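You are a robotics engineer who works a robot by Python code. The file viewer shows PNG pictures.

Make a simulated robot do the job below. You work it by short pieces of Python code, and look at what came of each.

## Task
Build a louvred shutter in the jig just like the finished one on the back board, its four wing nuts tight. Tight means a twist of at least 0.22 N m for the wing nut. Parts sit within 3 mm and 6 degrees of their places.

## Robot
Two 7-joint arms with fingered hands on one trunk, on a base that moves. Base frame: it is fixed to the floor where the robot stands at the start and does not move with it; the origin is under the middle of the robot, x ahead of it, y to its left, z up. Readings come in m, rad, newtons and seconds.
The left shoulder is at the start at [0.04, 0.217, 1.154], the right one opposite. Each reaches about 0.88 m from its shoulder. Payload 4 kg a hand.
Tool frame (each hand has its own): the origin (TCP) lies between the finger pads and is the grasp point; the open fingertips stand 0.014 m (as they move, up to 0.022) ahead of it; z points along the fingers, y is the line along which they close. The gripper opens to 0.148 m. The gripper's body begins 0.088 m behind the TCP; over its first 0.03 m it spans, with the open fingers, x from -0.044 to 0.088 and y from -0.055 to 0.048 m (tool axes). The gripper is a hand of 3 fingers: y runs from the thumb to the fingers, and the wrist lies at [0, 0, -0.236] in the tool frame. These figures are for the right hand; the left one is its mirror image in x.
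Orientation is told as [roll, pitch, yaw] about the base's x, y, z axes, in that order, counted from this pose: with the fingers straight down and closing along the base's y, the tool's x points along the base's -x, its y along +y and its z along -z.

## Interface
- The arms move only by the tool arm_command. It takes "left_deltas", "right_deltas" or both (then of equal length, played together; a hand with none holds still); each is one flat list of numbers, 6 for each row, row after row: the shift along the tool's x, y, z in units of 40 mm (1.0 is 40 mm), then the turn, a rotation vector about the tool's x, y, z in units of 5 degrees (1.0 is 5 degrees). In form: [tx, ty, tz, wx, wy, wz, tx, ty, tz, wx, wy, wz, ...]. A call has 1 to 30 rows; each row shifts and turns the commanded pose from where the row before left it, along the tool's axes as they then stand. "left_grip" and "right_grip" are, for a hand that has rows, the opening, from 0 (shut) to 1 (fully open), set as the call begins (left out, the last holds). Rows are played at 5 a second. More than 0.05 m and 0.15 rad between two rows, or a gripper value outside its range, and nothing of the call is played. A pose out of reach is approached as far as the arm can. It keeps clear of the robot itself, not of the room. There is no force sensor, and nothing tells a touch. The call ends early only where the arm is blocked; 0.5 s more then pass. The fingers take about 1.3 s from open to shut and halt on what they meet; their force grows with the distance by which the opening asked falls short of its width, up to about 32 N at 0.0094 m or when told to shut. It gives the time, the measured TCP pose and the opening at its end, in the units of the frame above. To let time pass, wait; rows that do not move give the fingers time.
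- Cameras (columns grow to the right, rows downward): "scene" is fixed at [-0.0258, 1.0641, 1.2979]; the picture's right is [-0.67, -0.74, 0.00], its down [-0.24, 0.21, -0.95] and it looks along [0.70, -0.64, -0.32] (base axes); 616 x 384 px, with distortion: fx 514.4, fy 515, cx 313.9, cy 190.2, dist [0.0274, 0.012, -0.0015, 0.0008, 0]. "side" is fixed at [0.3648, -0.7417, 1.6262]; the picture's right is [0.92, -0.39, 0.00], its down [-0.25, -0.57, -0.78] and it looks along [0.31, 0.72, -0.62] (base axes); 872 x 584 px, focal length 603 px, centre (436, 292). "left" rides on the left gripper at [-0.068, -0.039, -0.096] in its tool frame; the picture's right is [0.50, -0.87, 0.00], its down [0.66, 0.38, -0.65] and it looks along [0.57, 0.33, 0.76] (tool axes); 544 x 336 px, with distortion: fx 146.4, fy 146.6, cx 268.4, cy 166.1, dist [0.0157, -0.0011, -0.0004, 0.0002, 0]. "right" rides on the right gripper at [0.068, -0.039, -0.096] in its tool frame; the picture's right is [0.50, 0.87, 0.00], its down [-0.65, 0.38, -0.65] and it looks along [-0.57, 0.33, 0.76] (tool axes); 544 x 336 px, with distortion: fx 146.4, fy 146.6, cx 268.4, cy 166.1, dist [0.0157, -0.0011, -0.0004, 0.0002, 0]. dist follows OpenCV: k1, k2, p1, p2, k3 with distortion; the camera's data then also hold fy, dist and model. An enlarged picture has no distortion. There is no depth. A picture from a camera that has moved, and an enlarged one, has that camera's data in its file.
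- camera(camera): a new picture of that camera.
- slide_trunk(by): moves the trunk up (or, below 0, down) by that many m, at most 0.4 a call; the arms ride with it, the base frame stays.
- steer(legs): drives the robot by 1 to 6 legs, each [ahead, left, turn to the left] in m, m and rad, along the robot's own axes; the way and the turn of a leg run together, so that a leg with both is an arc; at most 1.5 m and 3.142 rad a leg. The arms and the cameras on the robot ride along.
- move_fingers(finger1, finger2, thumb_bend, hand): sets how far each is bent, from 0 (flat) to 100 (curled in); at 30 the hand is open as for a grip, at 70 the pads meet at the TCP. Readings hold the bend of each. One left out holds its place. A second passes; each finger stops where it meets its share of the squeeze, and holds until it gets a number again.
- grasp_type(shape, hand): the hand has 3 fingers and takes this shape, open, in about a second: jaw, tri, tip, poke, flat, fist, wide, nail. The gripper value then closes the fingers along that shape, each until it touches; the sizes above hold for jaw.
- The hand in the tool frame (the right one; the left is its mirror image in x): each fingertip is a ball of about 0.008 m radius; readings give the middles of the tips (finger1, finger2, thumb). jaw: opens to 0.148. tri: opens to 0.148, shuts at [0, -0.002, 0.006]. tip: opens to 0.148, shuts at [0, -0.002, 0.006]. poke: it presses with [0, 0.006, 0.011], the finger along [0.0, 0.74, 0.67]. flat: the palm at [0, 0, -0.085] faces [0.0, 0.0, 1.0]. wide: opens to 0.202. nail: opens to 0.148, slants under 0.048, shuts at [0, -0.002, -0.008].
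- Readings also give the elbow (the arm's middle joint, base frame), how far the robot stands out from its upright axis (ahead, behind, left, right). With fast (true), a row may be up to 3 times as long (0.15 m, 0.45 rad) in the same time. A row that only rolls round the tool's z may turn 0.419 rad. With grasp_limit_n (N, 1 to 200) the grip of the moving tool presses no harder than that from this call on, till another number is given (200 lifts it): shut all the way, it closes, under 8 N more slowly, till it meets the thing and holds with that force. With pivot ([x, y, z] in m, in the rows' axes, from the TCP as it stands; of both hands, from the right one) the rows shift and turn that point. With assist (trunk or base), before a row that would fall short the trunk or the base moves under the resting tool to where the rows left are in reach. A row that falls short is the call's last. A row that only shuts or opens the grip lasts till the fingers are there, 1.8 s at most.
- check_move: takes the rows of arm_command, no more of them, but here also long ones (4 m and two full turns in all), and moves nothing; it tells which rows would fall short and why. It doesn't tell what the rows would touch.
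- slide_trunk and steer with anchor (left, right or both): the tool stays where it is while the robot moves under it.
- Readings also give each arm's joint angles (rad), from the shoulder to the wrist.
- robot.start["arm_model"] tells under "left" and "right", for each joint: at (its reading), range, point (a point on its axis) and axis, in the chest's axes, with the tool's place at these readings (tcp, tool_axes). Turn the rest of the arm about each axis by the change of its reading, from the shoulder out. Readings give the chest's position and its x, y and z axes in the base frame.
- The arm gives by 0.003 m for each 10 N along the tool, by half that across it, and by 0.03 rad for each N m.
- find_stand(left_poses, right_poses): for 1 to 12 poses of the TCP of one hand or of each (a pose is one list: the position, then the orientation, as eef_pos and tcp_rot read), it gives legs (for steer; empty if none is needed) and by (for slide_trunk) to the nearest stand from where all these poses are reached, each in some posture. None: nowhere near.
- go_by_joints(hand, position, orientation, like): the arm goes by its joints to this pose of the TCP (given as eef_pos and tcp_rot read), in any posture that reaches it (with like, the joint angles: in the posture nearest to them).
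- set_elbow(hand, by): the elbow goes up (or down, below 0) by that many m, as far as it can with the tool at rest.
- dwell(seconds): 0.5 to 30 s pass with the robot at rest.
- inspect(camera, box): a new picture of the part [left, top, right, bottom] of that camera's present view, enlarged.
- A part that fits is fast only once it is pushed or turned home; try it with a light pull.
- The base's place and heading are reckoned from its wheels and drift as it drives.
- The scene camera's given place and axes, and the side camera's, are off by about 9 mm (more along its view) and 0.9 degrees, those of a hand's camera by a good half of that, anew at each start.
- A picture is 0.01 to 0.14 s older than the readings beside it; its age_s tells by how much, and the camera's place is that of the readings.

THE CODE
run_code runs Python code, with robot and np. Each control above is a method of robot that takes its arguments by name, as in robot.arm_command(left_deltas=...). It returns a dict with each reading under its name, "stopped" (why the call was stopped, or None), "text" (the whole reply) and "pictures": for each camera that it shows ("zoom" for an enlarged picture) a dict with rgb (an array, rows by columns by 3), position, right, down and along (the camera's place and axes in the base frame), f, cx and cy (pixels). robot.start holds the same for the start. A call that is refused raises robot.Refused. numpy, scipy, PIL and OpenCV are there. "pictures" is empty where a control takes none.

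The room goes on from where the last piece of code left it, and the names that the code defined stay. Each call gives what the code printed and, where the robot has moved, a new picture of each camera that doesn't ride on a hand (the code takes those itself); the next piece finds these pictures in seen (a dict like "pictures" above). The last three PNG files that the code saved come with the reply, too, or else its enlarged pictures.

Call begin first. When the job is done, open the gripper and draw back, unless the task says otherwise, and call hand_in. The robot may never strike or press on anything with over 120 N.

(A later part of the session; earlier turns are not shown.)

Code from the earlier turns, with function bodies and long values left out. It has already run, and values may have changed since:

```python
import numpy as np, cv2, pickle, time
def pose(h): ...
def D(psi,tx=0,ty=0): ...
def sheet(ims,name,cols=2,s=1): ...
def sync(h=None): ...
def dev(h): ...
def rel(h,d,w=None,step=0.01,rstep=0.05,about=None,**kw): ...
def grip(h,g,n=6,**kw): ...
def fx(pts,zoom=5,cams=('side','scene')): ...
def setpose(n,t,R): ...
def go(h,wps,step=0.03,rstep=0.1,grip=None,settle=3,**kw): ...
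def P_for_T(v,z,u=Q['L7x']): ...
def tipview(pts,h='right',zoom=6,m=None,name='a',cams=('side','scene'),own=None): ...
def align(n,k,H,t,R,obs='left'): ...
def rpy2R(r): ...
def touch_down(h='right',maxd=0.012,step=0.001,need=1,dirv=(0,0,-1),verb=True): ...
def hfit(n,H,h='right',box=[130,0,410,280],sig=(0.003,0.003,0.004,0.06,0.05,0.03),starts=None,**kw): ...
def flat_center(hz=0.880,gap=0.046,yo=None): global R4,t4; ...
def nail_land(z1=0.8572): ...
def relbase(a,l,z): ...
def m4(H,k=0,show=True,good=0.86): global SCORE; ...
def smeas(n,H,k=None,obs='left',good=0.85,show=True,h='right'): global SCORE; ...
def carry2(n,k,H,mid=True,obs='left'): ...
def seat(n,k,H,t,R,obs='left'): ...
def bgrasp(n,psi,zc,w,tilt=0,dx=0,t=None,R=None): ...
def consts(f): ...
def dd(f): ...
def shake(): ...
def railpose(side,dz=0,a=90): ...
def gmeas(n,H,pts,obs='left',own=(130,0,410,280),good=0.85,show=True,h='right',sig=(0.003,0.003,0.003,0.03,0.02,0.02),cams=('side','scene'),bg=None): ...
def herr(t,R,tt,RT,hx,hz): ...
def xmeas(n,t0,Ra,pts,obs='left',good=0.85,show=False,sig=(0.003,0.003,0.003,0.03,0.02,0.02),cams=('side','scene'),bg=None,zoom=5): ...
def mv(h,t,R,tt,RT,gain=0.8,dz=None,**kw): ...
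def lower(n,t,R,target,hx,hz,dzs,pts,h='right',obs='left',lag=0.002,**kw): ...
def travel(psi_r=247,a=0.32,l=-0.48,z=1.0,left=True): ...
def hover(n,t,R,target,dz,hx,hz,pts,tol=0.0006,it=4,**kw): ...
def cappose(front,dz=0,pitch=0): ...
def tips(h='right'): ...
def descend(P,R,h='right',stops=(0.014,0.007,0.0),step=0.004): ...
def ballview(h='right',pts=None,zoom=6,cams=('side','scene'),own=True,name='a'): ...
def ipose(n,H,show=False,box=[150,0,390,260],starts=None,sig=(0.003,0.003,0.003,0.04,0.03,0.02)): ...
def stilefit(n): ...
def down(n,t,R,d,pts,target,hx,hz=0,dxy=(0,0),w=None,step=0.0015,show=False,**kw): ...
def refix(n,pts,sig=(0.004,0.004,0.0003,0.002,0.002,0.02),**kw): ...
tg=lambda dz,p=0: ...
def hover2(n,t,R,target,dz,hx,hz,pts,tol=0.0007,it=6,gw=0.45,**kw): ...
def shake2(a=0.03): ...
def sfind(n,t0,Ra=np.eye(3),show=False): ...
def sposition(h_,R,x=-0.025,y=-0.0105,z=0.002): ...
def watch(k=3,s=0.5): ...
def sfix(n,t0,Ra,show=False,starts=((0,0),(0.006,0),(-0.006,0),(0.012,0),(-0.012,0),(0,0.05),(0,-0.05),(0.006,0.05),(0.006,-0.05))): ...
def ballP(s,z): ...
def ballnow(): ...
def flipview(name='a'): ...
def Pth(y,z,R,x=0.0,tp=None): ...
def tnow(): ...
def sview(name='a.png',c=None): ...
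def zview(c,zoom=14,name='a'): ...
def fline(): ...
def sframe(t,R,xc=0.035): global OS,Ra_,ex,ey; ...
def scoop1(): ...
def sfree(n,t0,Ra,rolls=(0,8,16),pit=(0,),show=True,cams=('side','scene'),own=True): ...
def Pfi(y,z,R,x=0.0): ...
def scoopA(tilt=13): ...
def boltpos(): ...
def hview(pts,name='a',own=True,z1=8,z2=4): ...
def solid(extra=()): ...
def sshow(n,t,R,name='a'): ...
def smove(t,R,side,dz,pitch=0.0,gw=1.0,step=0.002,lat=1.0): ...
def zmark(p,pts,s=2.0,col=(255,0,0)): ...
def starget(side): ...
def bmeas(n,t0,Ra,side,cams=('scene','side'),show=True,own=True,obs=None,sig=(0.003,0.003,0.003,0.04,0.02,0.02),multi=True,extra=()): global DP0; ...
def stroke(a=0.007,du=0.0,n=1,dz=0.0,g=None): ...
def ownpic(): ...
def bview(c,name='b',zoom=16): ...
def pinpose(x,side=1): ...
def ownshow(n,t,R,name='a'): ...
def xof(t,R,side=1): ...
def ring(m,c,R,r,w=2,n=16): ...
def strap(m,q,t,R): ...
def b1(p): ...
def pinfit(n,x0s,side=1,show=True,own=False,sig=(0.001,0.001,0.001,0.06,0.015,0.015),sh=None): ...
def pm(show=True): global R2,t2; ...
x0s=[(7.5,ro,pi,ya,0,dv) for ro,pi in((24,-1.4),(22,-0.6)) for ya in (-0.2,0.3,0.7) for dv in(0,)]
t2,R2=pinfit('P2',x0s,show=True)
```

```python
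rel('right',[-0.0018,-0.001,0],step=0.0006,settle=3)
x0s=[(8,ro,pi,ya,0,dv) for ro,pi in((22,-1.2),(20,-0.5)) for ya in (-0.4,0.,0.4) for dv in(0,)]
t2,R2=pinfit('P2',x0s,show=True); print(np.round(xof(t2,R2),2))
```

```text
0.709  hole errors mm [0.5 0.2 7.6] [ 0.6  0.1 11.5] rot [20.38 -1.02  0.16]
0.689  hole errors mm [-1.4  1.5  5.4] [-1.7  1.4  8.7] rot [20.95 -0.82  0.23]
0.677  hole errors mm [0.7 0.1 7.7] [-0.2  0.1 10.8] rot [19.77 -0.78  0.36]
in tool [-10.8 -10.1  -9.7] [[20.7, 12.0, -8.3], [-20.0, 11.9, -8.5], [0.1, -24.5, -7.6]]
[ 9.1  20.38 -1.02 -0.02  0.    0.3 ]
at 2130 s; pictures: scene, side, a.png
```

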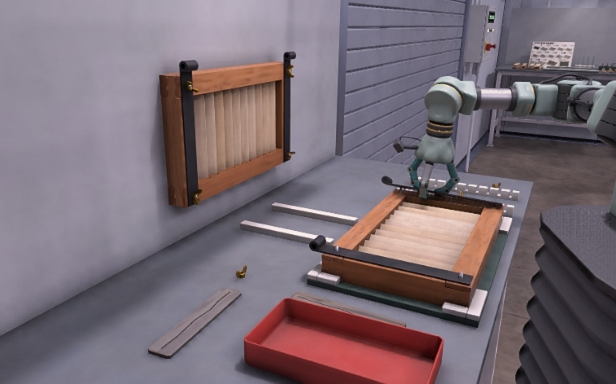

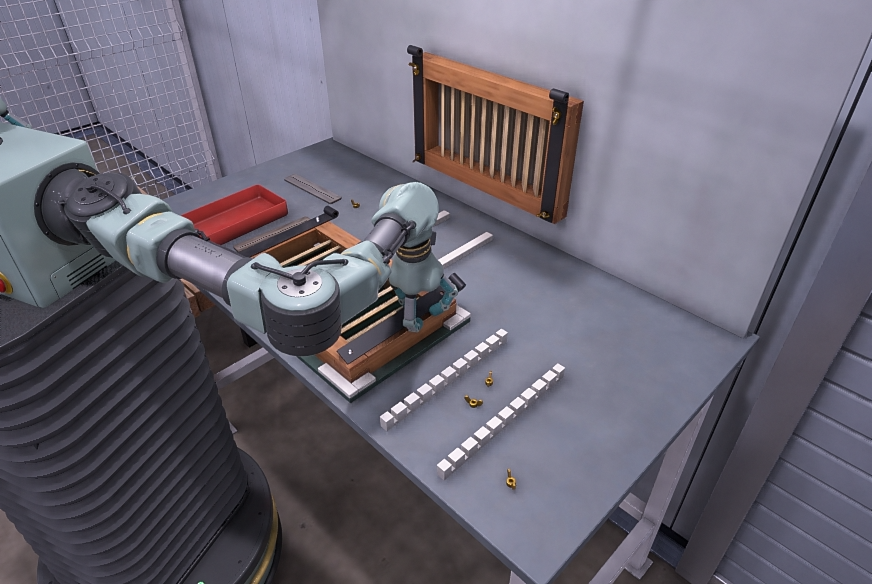

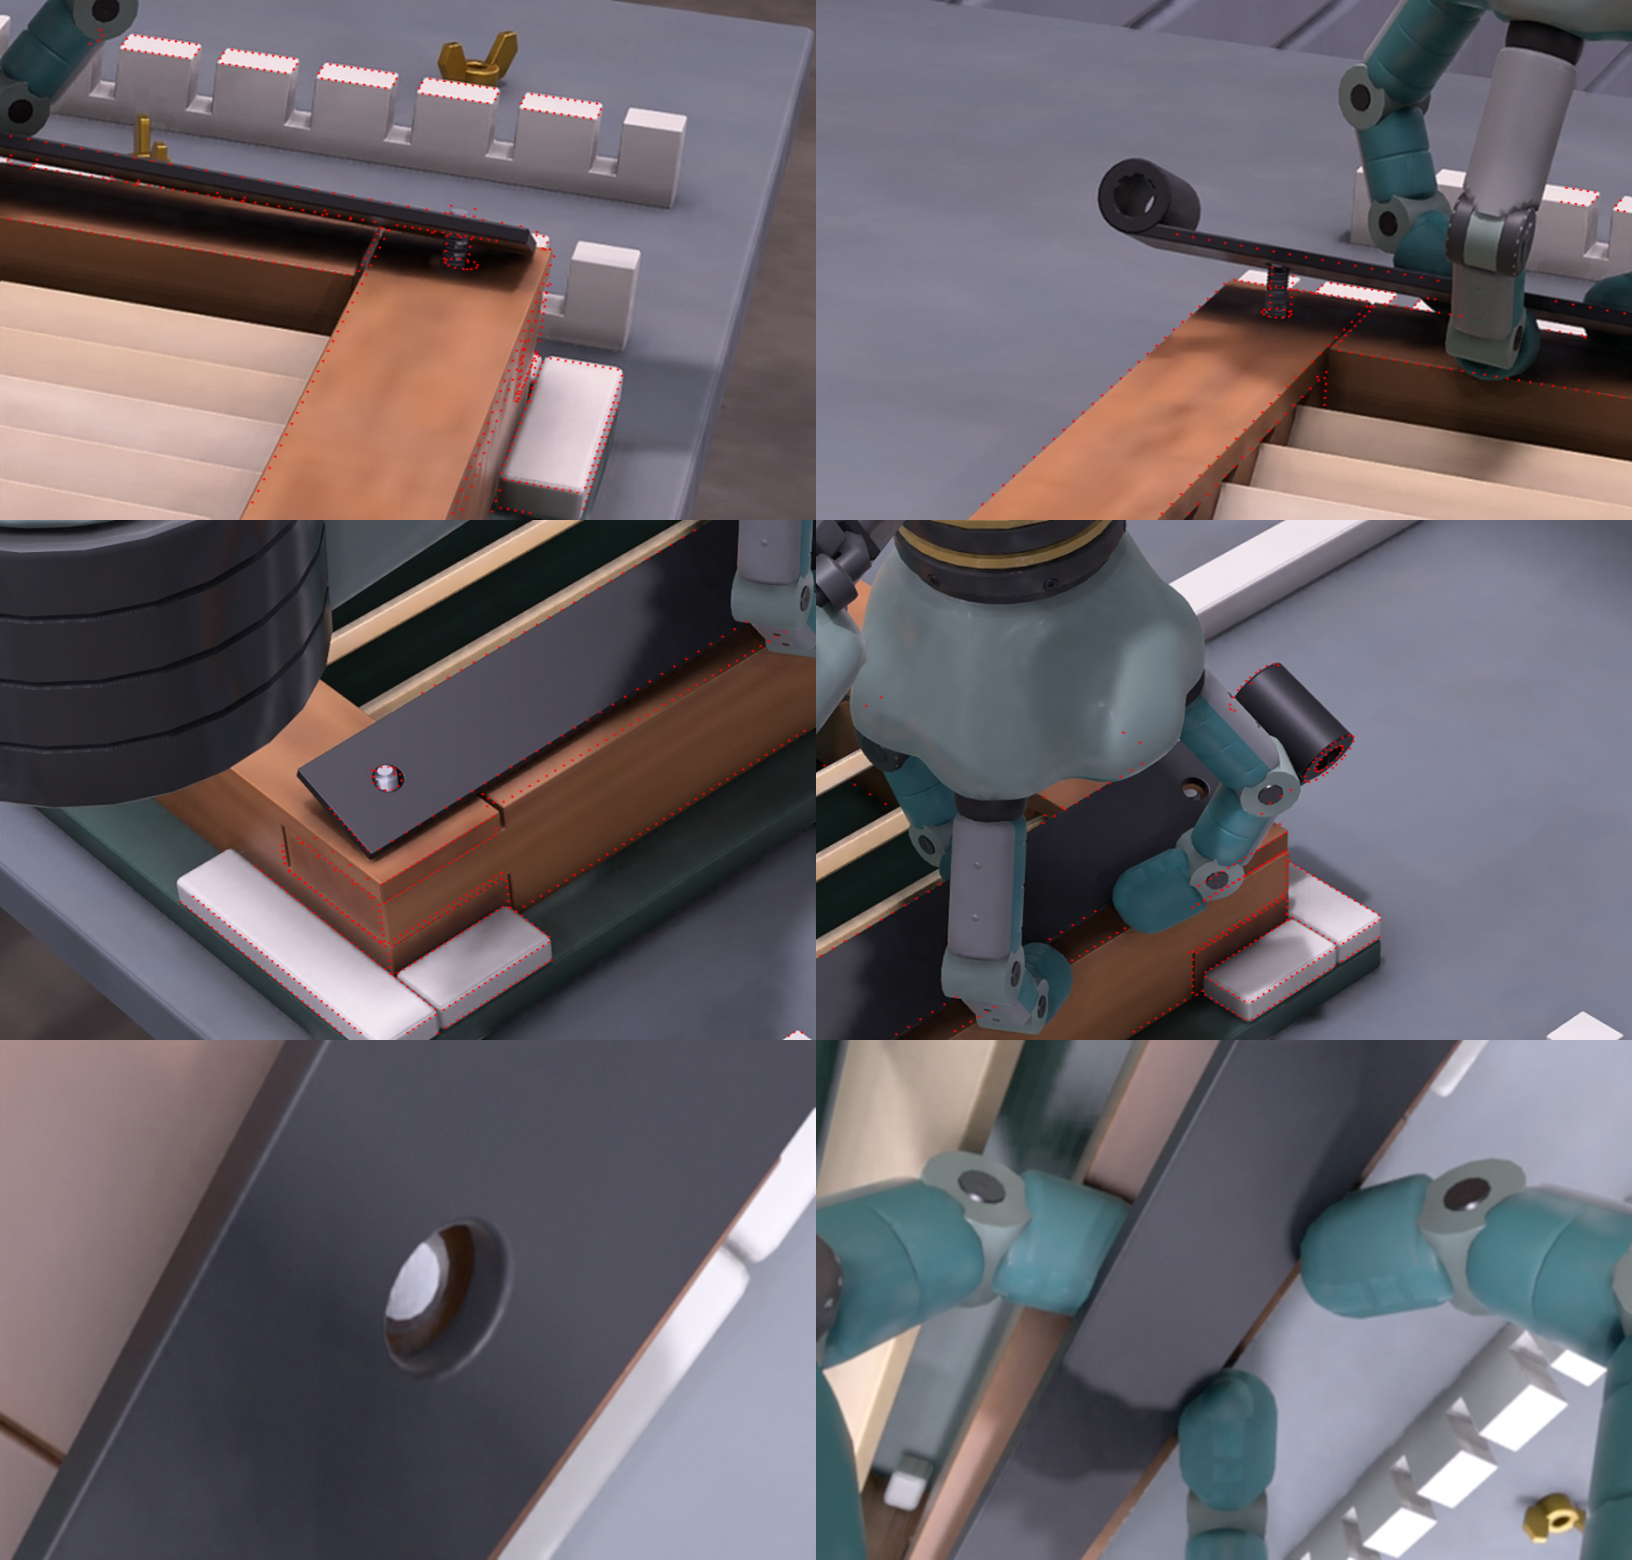

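```python
stroke(a=0.003,du=-0.0022,g=0.038/0.148)
x0s=[(zf,ro,pi,ya,0,0.5) for zf,ro,pi in((8.5,22,-1.0),(7.5,19,-0.5),(6,14,0)) for ya in (0.,0.4)]
t2,R2=pinfit('P2',x0s,show=True); print(np.round(xof(t2,R2),2))
```

```text
0.802  hole errors mm [-1.5  1.7  4.9] [-1.9  1.6  6.5] rot [20.09 -0.38  0.19]
0.743  hole errors mm [1.  0.2 7.6] [0.7 0.2 9.7] rot [19.21 -0.54  0.16]
0.728  hole errors mm [0.8 0.2 7.5] [-0.3  0.2  8.2] rot [19.86 -0.15  0.31]
in tool [-11.2 -10.4  -4.2] [[23.5, 13.4, -7.3], [-24.8, 14.1, -8.4], [0.2, -27.8, -8.4]]
[ 6.45 20.09 -0.41  0.11  0.    0.3 ]
at 2133 s; pictures: scene, side, a.png
```

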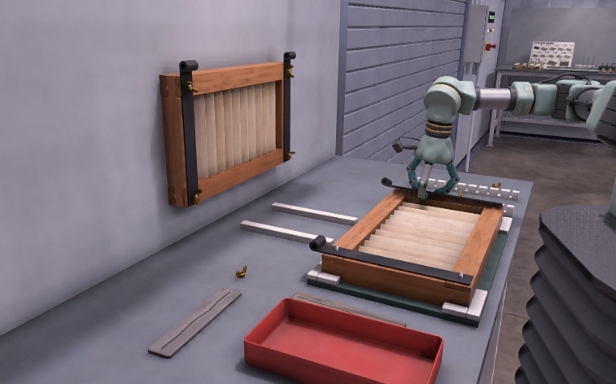

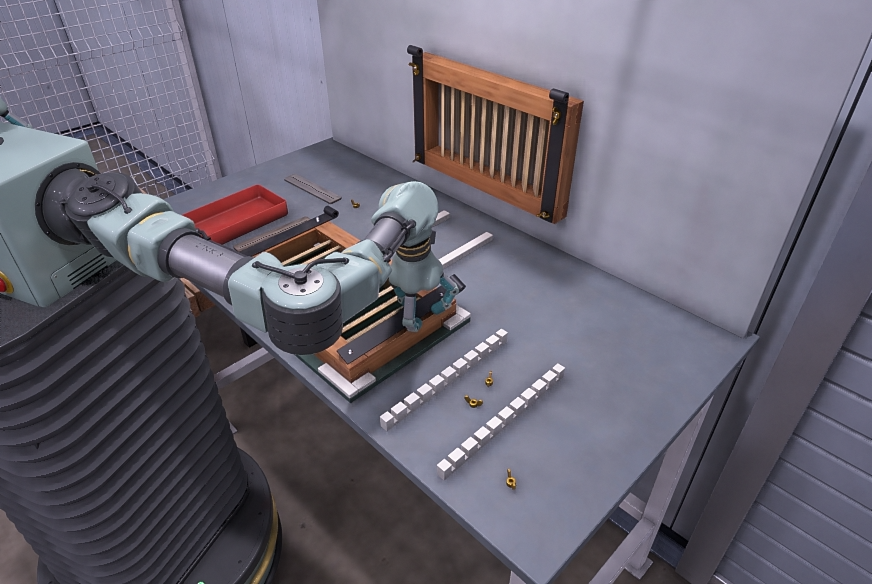

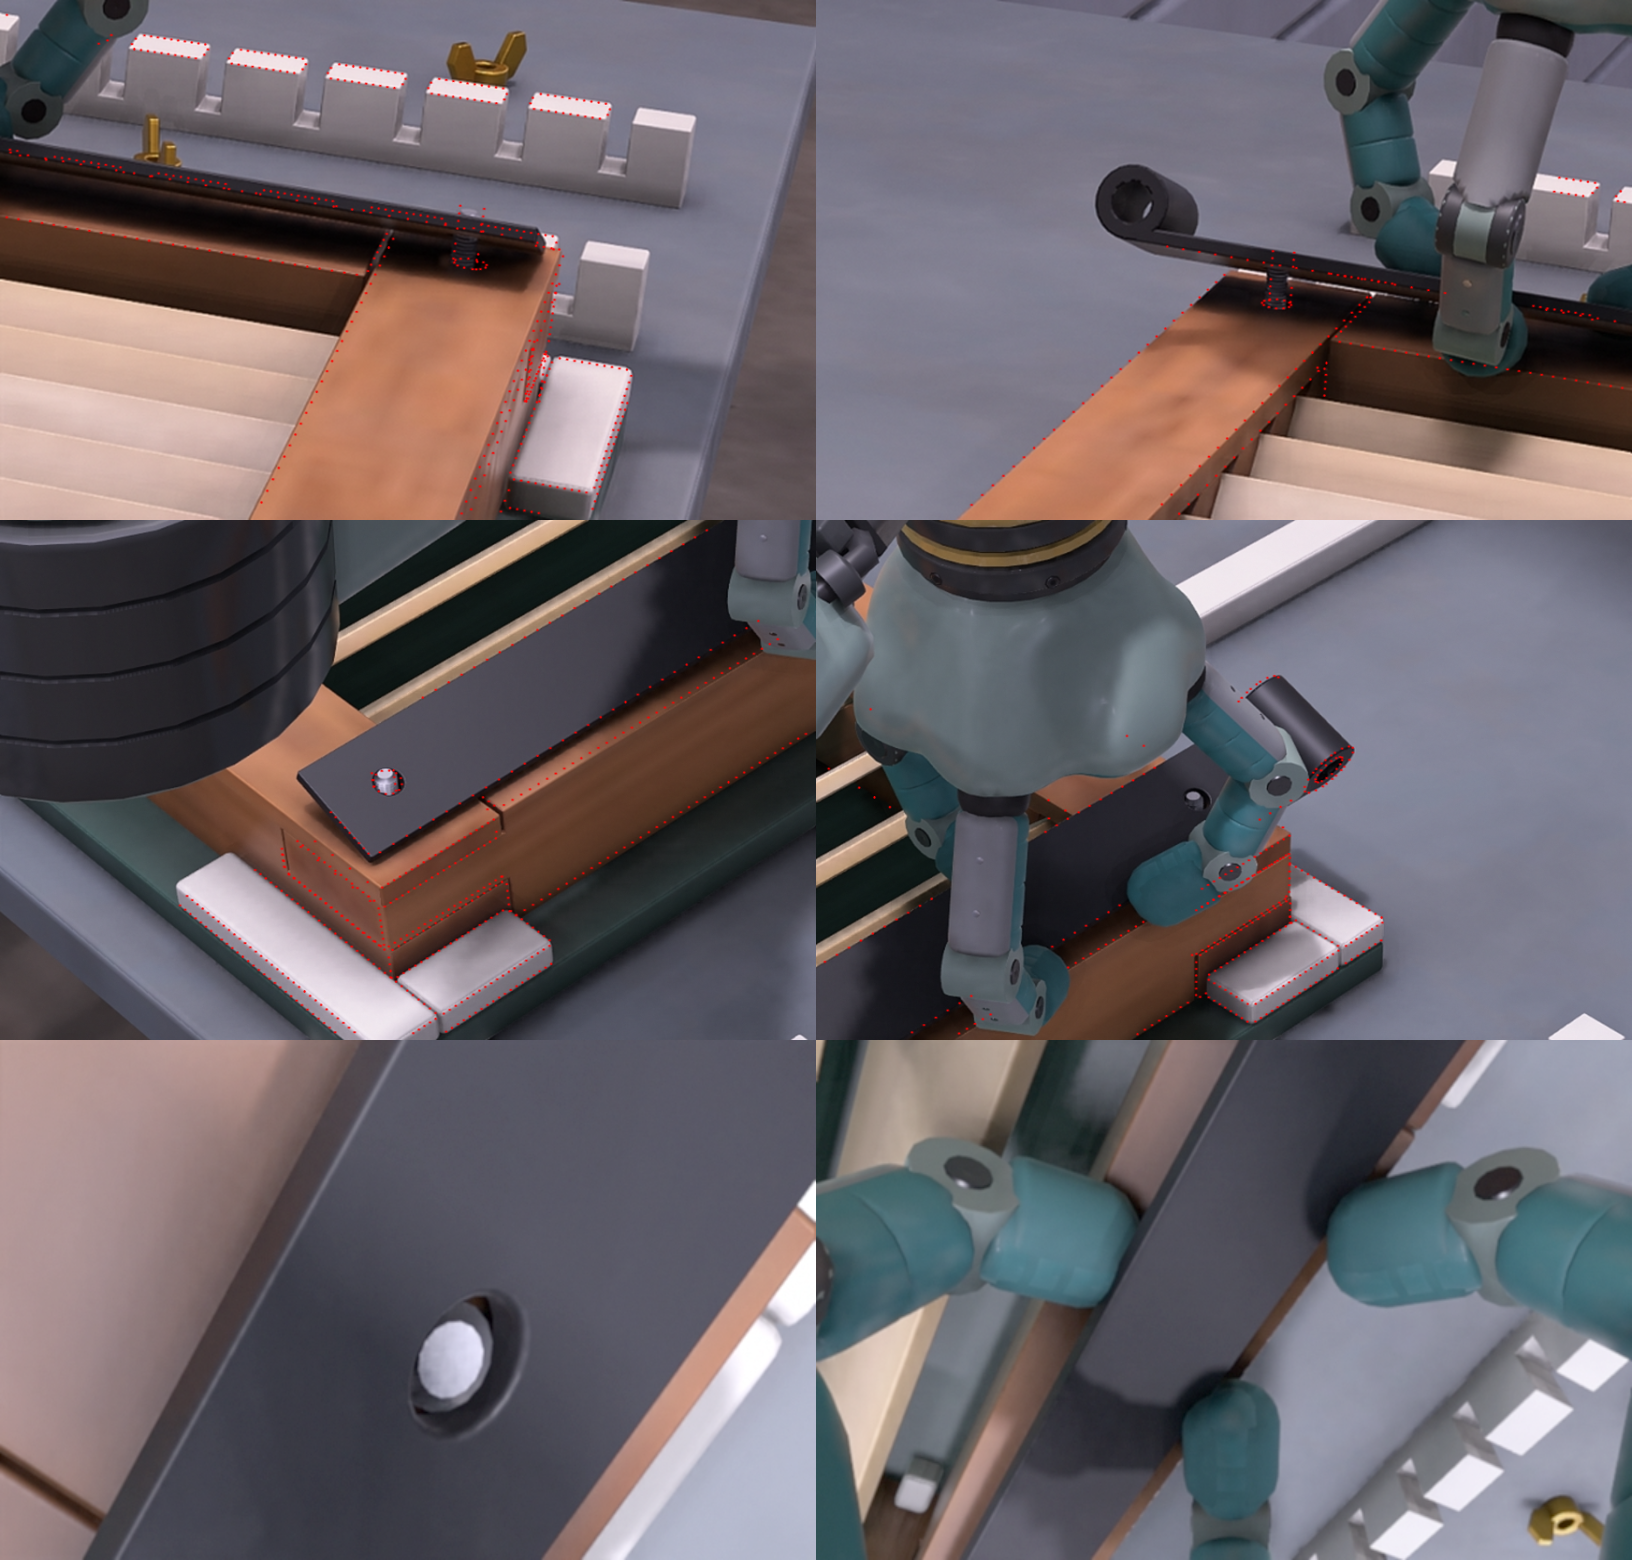

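```python
stroke(a=0.003,du=-0.0015,g=0.047/0.148)
_=grip('right',0.056/0.148,5)
x0s=[(zf,ro,pi,ya,0,0.5) for zf,ro,pi in((1.5,0,0),(4,8,0),(6,15,0)) for ya in (0.,)]
t2,R2=pinfit('P2',x0s,show=True); print(np.round(xof(t2,R2),2))
```

```text
grip 0.0553 [[0.0317, 0.0187, -0.0045], [-0.0288, 0.0178, -0.0039], [0.0003, -0.0365, -0.0024]] [-4.5  2.   5.5] [-1.6 -5.1 -0.4]
0.853  hole errors mm [-1.1  0.   0.2] [-1.2  0.   0.1] rot [-0.14  0.02  0.03]
0.518  hole errors mm [ 0.9 -0.1  5.2] [ 0.3 -0.1  5.3] rot [16.65 -0.    0.15]
0.474  hole errors mm [-1.1  0.3  2.5] [-0.9  0.3  2.3] rot [ 8.11  0.04 -0.08]
in tool [-13.1  -3.    6.2] [[31.7, 18.7, -4.5], [-28.8, 17.8, -3.9], [0.3, -36.5, -2.4]]
[ 1.67 -0.14  0.02  0.03  0.    0.3 ]
at 2138 s; pictures: scene, side, a.png
```

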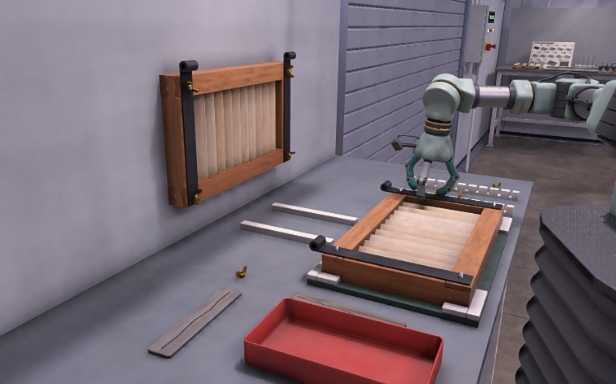

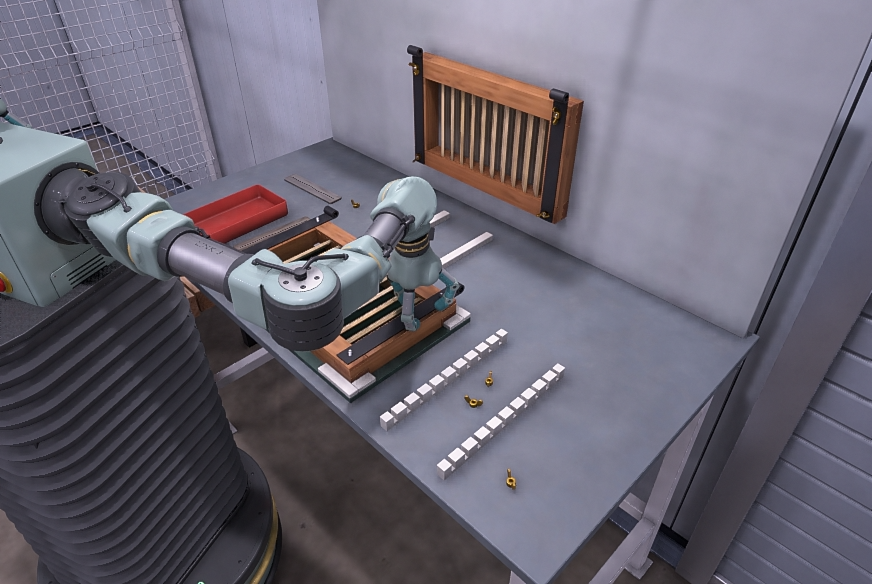

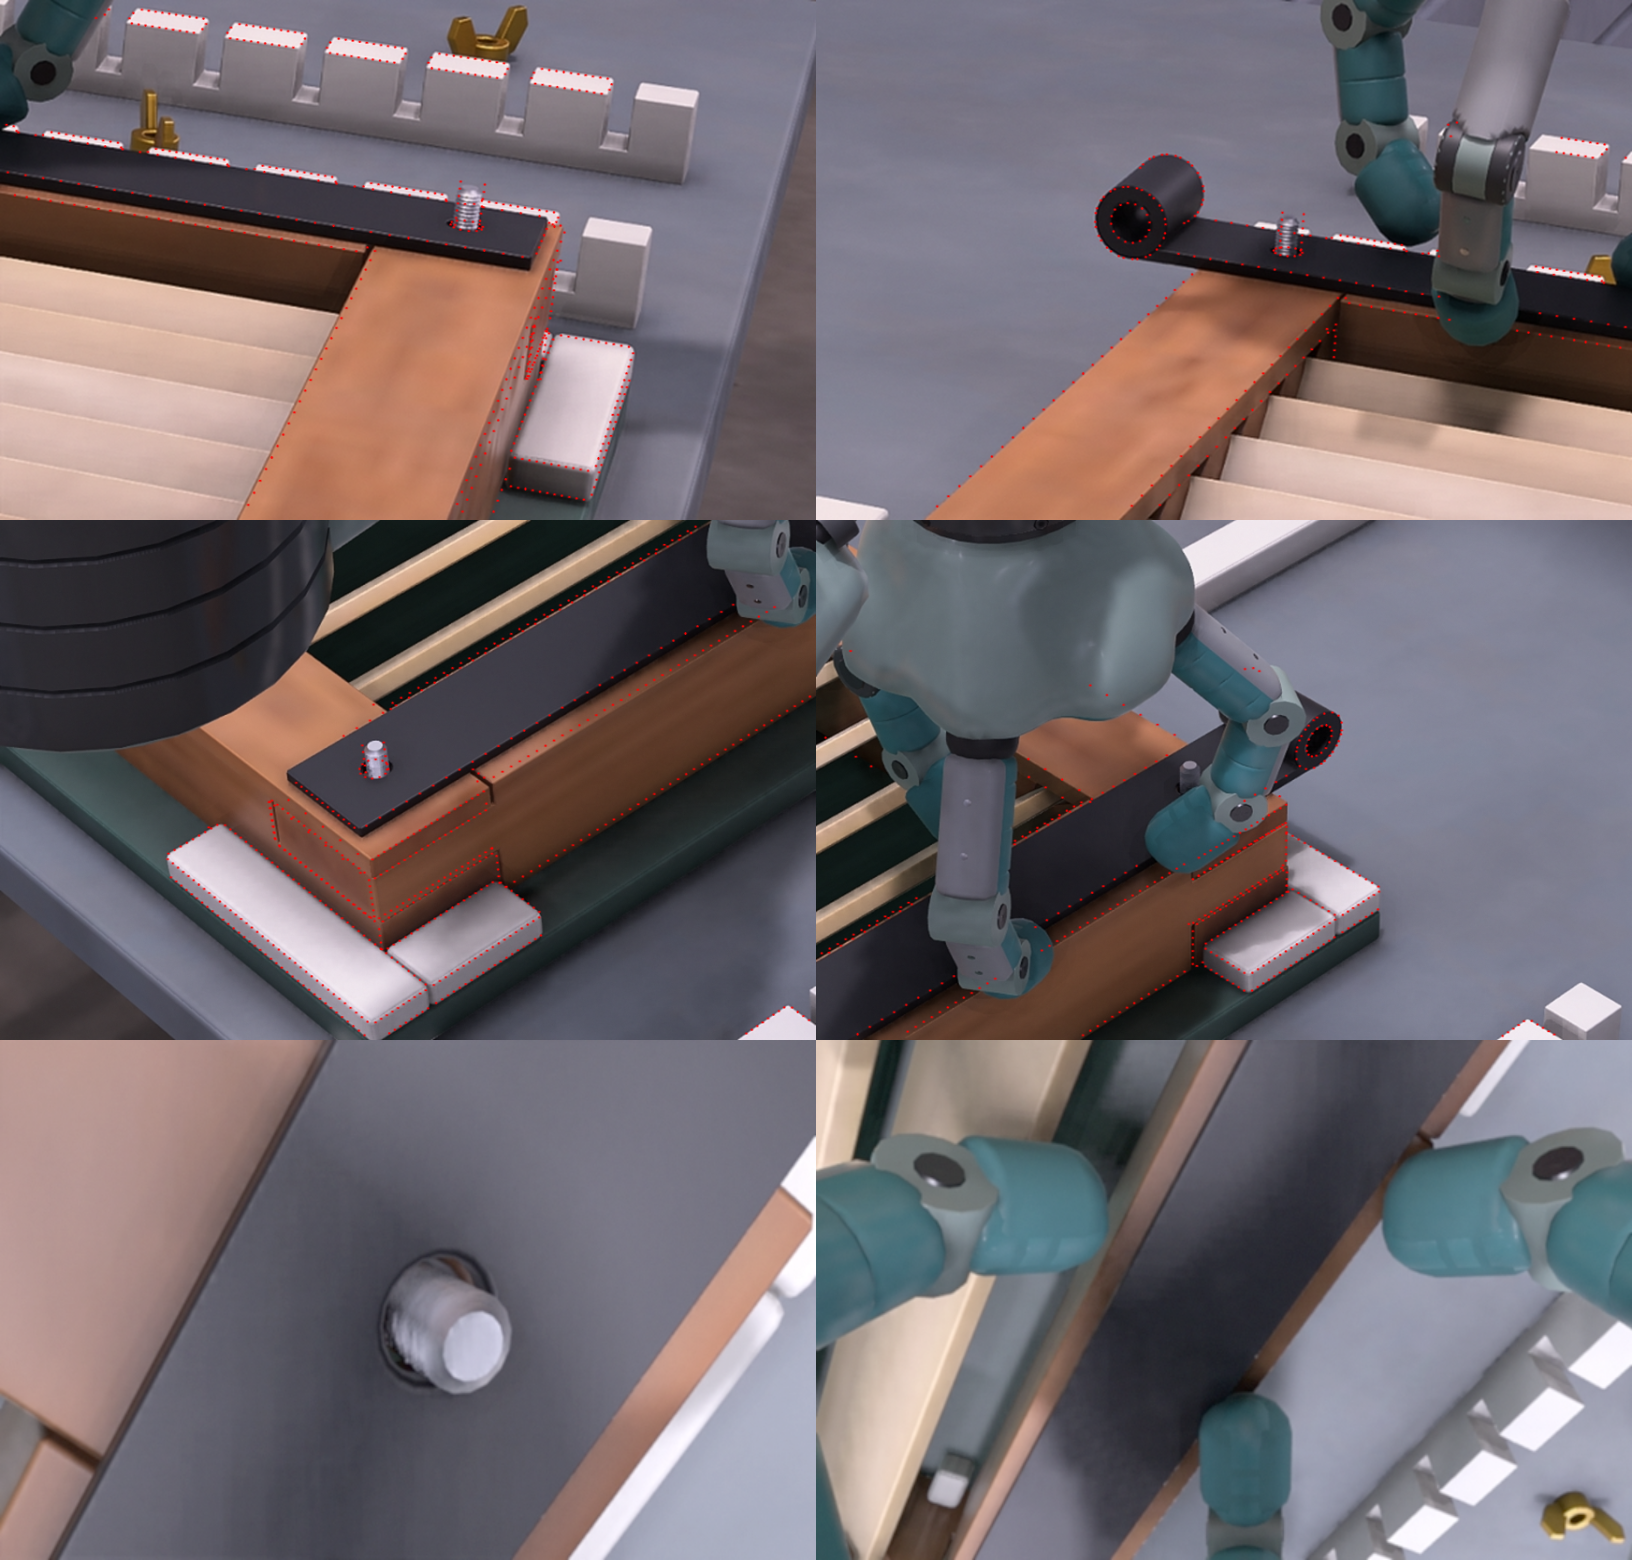

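```python
rel('right',[0,0,0.07],step=0.006,settle=2)
sync()
setpose('P2',t2,R2)
P,R=pose('right'); print(P, dev('right'))
_=go('right',[(np.array([0.30,0.62,1.0]),D(360))],step=0.02,rstep=0.08,settle=3)
ims=[]
for c in ([0.198,0.49,0.91],[0.198,0.71,0.91]):
    for s in fx([np.array(c)],6,('side','scene')):
        ims.append(cv2.resize(s[0]['rgb'],(816,520)))
sheet(ims,'a',cols=2)
```

```text
[0.2037 0.646  0.9747] (array([0., 0., 0.]), array([0., 0., 0.]))
at 2143 s; pictures: scene, side, a.png
```

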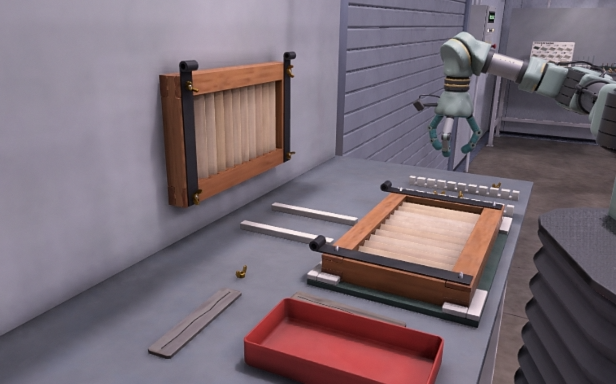

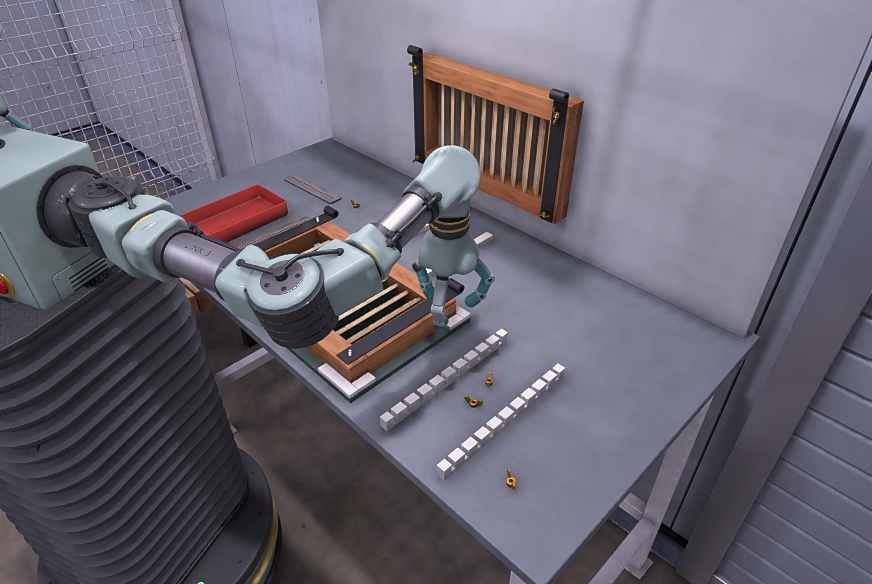

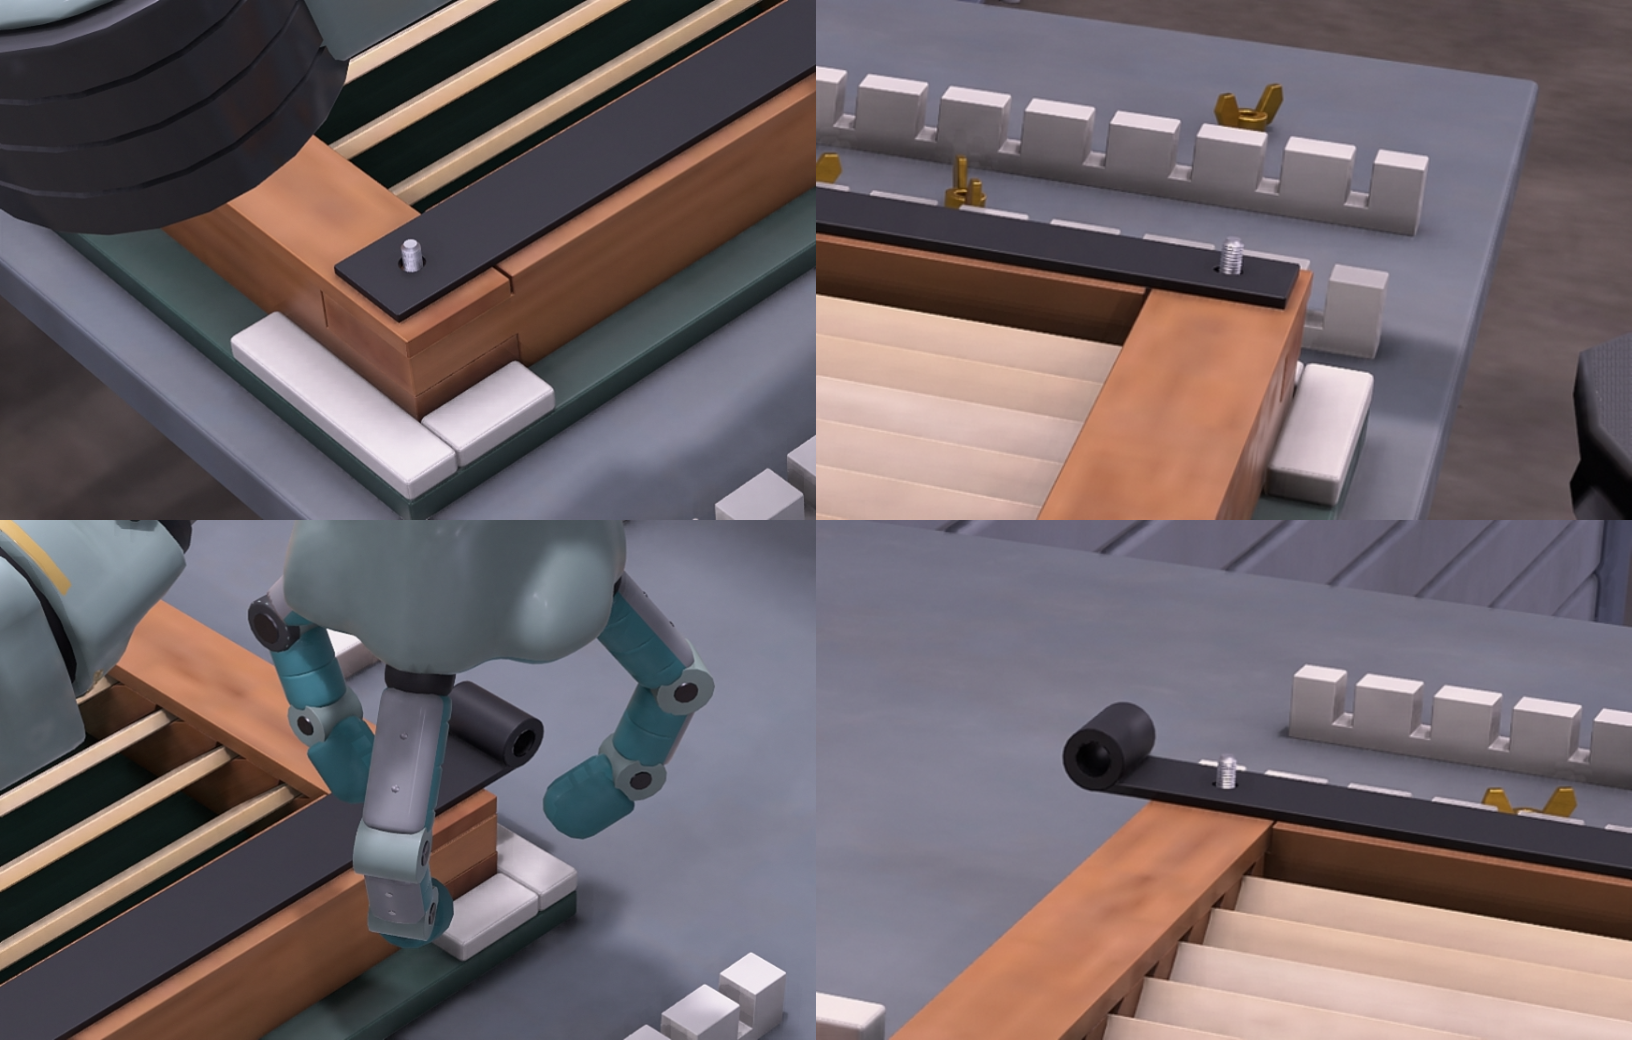

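```python
NUT0=[np.array(p) for p in ((0.385,0.65,0.86),(0.395,0.595,0.86),(0.527,0.525,0.86),(-0.27,0.865,0.86))]
ims=[];NP=[]
for c in NUT0:
    row=[]
    for s in fx([c],20,('side','scene')):
        p=s[0]; row.append(p); ims.append(cv2.resize(np.clip(255*(p['rgb']/255.)**0.8,0,255).astype(np.uint8),(816,int(816*p['rgb'].shape[0]/p['rgb'].shape[1]))))
    NP.append(row)
sheet(ims[:4],'a',cols=2); sheet(ims[4:],'b',cols=2)
```

```text
at 2143 s; pictures: a.png, b.png
```

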